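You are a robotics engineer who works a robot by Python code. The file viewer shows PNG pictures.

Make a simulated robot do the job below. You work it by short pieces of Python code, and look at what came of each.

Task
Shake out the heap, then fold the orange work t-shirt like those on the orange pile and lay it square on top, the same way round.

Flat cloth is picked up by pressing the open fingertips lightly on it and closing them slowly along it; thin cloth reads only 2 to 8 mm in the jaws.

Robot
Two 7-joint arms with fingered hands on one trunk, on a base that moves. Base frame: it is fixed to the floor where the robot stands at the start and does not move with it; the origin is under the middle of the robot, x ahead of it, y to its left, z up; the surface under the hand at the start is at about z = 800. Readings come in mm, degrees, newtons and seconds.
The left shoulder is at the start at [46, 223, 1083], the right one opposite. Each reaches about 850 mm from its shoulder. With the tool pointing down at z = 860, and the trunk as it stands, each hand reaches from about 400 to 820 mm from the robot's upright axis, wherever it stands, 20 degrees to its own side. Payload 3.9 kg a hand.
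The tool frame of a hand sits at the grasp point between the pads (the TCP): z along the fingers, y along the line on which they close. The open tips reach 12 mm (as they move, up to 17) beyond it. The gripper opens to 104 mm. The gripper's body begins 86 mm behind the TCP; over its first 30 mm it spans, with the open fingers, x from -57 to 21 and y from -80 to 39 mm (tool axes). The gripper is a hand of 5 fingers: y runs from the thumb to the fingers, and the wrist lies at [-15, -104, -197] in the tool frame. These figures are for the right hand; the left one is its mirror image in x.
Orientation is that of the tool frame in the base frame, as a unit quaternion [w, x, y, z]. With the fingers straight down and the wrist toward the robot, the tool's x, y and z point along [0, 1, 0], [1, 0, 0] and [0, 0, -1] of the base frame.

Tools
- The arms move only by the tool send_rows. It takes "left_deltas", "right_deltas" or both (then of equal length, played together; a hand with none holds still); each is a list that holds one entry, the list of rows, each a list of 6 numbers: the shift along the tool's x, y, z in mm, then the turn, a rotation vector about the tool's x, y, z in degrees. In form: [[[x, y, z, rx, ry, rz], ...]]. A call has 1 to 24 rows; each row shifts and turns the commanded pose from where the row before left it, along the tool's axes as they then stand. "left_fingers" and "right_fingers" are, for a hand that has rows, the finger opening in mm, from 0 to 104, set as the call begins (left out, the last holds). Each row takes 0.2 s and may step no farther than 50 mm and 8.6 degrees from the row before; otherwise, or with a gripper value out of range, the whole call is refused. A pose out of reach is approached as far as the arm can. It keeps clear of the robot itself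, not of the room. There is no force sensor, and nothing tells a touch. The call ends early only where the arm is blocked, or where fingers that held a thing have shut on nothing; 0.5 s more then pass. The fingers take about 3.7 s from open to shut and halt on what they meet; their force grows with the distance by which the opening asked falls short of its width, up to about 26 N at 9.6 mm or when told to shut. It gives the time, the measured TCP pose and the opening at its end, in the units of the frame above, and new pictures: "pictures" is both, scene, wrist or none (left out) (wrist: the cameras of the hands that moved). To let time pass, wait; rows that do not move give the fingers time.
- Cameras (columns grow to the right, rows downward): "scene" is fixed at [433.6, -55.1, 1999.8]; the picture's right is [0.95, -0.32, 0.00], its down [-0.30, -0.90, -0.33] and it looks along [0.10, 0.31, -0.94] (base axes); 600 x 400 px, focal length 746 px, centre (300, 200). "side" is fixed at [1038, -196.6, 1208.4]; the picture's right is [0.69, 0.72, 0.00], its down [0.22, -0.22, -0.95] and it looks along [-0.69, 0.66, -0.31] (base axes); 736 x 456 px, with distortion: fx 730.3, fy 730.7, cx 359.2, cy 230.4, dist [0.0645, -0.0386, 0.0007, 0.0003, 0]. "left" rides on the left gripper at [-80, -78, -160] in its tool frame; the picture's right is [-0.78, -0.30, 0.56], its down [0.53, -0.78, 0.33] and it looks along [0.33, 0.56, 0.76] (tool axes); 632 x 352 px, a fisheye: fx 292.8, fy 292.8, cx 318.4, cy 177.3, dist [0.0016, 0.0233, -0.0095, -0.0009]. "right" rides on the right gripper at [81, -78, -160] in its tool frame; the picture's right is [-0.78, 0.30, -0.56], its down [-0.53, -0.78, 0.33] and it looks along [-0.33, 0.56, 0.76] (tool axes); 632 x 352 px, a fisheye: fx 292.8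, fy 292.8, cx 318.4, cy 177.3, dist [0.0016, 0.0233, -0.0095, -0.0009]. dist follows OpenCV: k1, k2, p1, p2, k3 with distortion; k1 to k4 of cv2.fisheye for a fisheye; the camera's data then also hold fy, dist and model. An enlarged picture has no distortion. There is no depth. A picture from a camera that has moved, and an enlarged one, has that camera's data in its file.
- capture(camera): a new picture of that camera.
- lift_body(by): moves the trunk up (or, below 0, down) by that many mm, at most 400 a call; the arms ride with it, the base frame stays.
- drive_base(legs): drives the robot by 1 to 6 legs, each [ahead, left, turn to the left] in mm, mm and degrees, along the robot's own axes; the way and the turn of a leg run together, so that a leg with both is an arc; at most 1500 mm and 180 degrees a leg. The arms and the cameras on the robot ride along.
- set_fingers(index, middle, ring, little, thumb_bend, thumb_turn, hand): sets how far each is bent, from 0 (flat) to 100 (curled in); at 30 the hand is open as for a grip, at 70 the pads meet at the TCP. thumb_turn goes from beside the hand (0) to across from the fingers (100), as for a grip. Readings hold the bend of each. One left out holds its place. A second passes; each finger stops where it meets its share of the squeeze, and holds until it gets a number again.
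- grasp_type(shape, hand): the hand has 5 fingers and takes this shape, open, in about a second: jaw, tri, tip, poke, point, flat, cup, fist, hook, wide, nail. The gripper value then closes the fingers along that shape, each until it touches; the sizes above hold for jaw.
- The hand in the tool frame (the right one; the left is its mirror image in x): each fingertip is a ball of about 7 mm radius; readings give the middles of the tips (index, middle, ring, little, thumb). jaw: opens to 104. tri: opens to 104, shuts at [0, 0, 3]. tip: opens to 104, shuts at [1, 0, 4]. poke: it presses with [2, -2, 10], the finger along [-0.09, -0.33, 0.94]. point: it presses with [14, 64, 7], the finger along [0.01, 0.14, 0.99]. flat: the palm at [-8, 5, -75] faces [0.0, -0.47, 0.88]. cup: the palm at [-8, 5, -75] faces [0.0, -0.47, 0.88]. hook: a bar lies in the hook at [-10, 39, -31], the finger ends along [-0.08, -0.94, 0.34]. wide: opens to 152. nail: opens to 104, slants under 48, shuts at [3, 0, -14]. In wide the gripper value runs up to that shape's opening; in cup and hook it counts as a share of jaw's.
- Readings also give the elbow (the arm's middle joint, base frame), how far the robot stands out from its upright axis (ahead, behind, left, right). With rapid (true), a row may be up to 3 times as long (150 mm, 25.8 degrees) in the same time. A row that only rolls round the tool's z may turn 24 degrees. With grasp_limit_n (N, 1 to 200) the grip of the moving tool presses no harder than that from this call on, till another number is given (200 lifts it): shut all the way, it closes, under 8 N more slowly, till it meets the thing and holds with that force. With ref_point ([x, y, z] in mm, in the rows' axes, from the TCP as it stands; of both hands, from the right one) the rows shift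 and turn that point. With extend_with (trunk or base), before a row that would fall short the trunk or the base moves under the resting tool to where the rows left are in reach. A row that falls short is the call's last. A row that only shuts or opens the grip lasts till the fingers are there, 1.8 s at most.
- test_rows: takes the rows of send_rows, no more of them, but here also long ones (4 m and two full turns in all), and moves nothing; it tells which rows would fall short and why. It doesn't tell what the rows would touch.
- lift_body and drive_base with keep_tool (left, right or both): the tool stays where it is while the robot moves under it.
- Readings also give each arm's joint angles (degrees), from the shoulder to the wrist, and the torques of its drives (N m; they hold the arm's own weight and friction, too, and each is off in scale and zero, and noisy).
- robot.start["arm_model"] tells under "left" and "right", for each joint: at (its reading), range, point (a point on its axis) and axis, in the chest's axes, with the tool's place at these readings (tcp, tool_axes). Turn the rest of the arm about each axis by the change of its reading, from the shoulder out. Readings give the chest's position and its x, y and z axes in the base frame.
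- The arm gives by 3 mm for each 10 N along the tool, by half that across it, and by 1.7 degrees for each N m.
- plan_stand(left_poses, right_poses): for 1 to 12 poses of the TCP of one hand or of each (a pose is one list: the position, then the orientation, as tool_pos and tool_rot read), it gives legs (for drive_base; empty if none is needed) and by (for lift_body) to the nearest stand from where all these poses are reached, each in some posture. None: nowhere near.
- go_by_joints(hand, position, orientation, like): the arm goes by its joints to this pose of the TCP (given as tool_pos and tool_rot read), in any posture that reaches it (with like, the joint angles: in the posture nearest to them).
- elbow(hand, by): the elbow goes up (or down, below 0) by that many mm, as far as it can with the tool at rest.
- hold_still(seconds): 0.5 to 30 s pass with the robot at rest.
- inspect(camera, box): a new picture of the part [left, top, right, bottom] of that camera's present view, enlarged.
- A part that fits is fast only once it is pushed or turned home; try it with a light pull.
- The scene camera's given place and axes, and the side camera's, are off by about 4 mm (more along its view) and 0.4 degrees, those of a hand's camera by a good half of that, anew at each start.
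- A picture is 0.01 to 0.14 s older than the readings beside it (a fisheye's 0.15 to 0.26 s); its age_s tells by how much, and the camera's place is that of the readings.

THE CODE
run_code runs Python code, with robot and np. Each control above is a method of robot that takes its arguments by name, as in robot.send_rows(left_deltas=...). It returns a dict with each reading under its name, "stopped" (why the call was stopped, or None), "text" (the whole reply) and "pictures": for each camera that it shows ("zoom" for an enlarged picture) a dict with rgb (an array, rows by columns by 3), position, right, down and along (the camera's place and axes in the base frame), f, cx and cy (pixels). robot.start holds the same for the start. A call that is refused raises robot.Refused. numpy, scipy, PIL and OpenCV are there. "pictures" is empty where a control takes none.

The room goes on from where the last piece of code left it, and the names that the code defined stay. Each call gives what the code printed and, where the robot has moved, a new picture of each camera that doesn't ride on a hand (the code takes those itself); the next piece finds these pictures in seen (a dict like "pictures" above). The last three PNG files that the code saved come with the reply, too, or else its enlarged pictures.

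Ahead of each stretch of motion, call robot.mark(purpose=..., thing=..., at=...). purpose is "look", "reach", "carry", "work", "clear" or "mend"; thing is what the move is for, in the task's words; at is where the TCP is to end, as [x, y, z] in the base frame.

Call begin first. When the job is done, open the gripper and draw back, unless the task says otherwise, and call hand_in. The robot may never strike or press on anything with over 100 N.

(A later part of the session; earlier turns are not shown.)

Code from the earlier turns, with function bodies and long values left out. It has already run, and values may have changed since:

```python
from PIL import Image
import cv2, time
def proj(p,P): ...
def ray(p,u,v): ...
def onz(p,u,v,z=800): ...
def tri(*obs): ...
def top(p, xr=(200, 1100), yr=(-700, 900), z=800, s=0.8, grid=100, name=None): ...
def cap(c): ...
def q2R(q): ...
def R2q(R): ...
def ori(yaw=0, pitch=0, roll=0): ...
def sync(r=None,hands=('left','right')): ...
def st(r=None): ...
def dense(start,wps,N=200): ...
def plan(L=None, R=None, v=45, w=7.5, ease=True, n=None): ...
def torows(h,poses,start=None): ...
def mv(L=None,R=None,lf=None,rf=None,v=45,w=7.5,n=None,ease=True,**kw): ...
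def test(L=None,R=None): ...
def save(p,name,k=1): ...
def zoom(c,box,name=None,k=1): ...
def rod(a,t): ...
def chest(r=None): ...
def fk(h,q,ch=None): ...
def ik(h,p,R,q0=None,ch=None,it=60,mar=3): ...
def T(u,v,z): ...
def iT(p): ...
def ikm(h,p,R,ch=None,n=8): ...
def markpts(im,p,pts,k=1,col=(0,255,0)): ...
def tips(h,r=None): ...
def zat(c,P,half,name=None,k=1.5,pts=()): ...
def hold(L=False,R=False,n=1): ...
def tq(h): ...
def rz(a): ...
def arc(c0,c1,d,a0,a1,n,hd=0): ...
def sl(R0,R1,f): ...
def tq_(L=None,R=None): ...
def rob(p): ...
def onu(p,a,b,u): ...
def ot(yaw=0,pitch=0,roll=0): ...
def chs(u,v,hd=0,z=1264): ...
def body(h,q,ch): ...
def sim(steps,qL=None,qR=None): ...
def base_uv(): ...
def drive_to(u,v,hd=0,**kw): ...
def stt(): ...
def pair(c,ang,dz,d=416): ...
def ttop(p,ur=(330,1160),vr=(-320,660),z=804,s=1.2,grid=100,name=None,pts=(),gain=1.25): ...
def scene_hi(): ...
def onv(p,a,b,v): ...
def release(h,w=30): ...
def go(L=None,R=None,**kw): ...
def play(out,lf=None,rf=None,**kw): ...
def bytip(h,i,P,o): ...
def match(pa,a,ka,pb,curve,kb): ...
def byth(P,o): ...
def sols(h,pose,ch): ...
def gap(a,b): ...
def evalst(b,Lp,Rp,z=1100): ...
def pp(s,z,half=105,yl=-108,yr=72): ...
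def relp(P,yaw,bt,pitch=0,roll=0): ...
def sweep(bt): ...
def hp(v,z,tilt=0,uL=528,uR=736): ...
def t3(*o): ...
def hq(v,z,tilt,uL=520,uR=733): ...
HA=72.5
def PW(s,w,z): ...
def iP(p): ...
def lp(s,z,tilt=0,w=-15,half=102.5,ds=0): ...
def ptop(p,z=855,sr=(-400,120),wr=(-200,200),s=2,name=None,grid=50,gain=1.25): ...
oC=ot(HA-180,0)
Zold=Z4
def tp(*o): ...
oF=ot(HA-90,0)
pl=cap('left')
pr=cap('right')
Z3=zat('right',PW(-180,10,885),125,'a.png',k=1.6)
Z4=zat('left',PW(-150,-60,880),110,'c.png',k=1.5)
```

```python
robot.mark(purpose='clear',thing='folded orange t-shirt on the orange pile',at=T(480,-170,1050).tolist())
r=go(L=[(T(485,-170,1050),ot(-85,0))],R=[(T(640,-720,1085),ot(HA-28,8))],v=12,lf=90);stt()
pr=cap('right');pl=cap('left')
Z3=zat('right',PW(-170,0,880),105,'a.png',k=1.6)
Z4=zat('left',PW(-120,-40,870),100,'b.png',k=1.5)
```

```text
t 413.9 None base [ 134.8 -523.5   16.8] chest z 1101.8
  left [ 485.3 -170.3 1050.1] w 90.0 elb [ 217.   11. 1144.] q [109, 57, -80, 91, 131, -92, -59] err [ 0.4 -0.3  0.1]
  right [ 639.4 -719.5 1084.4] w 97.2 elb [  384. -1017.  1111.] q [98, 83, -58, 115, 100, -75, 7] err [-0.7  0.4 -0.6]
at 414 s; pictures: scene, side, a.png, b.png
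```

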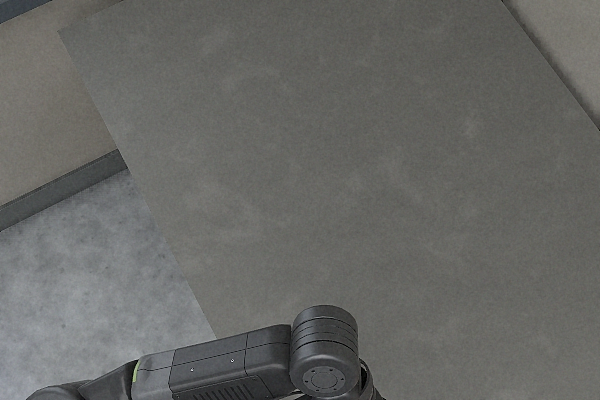

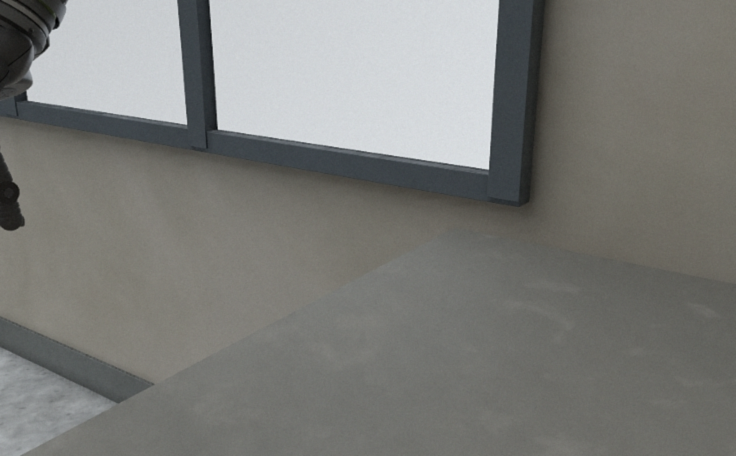

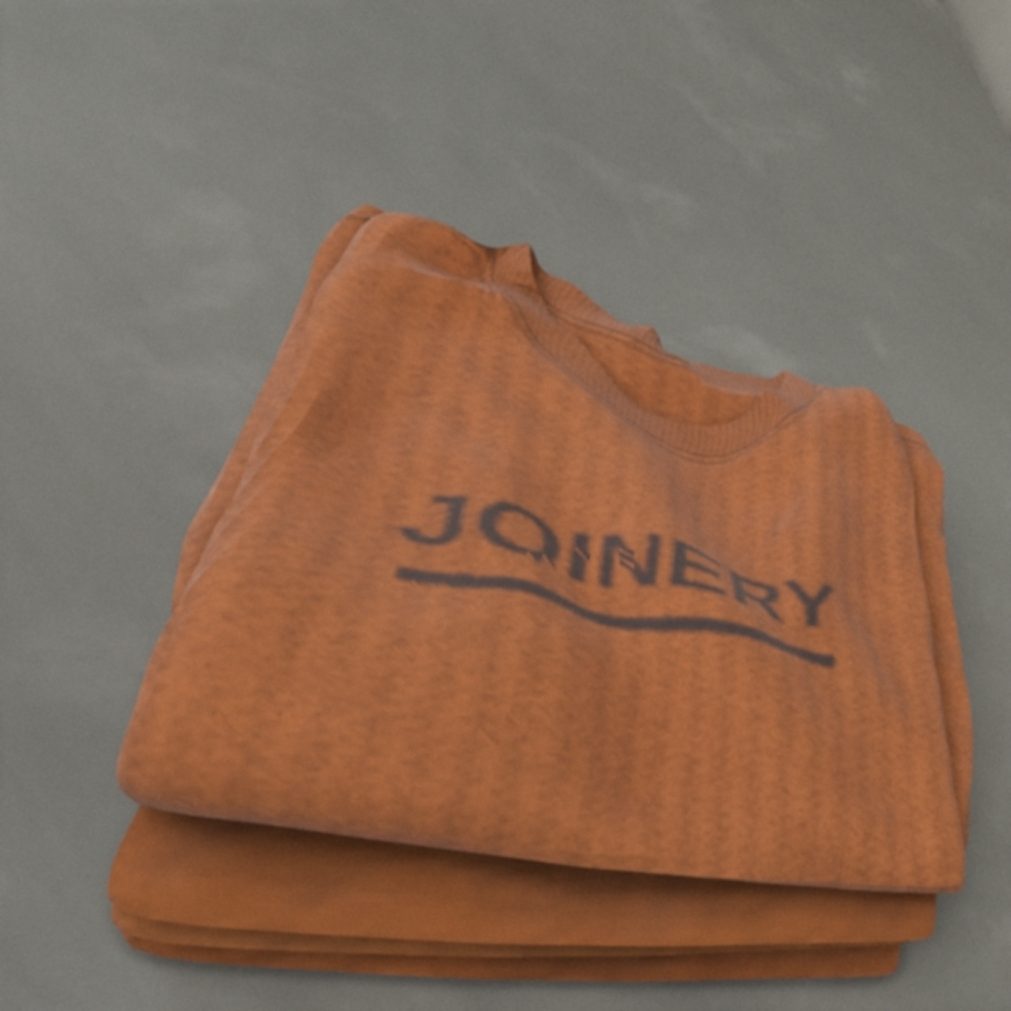

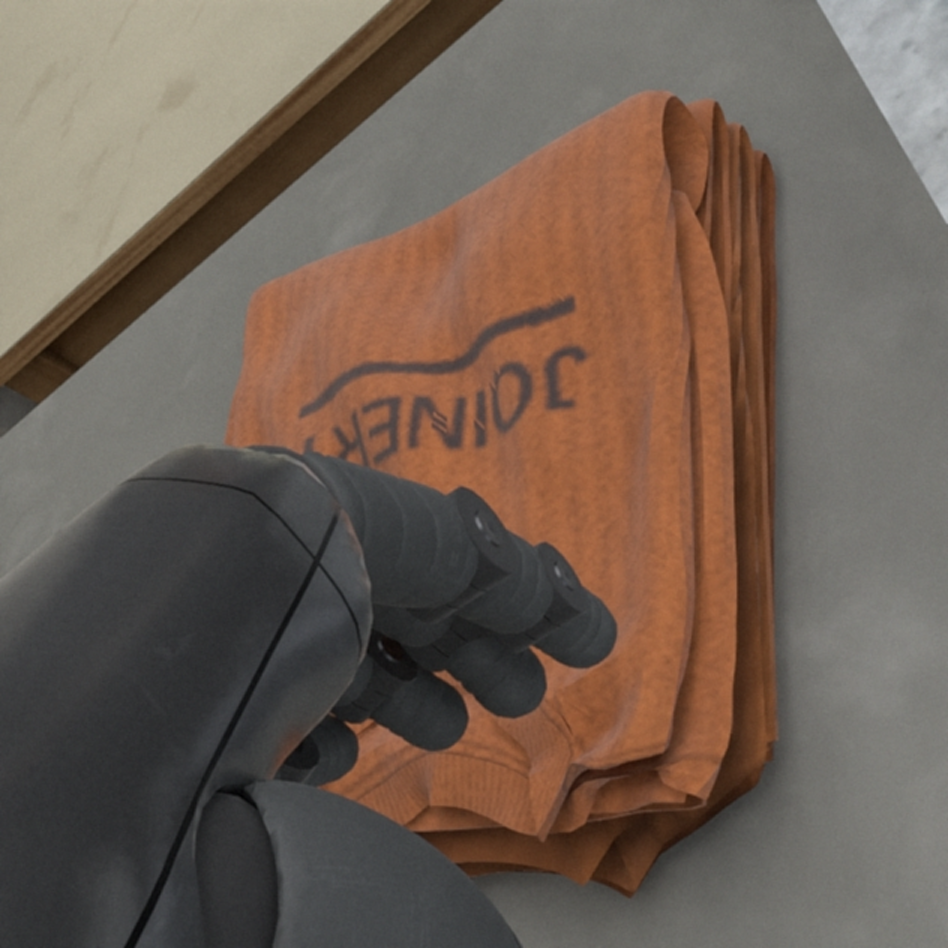

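Request:
hand_in()

```text
Handed in.
```

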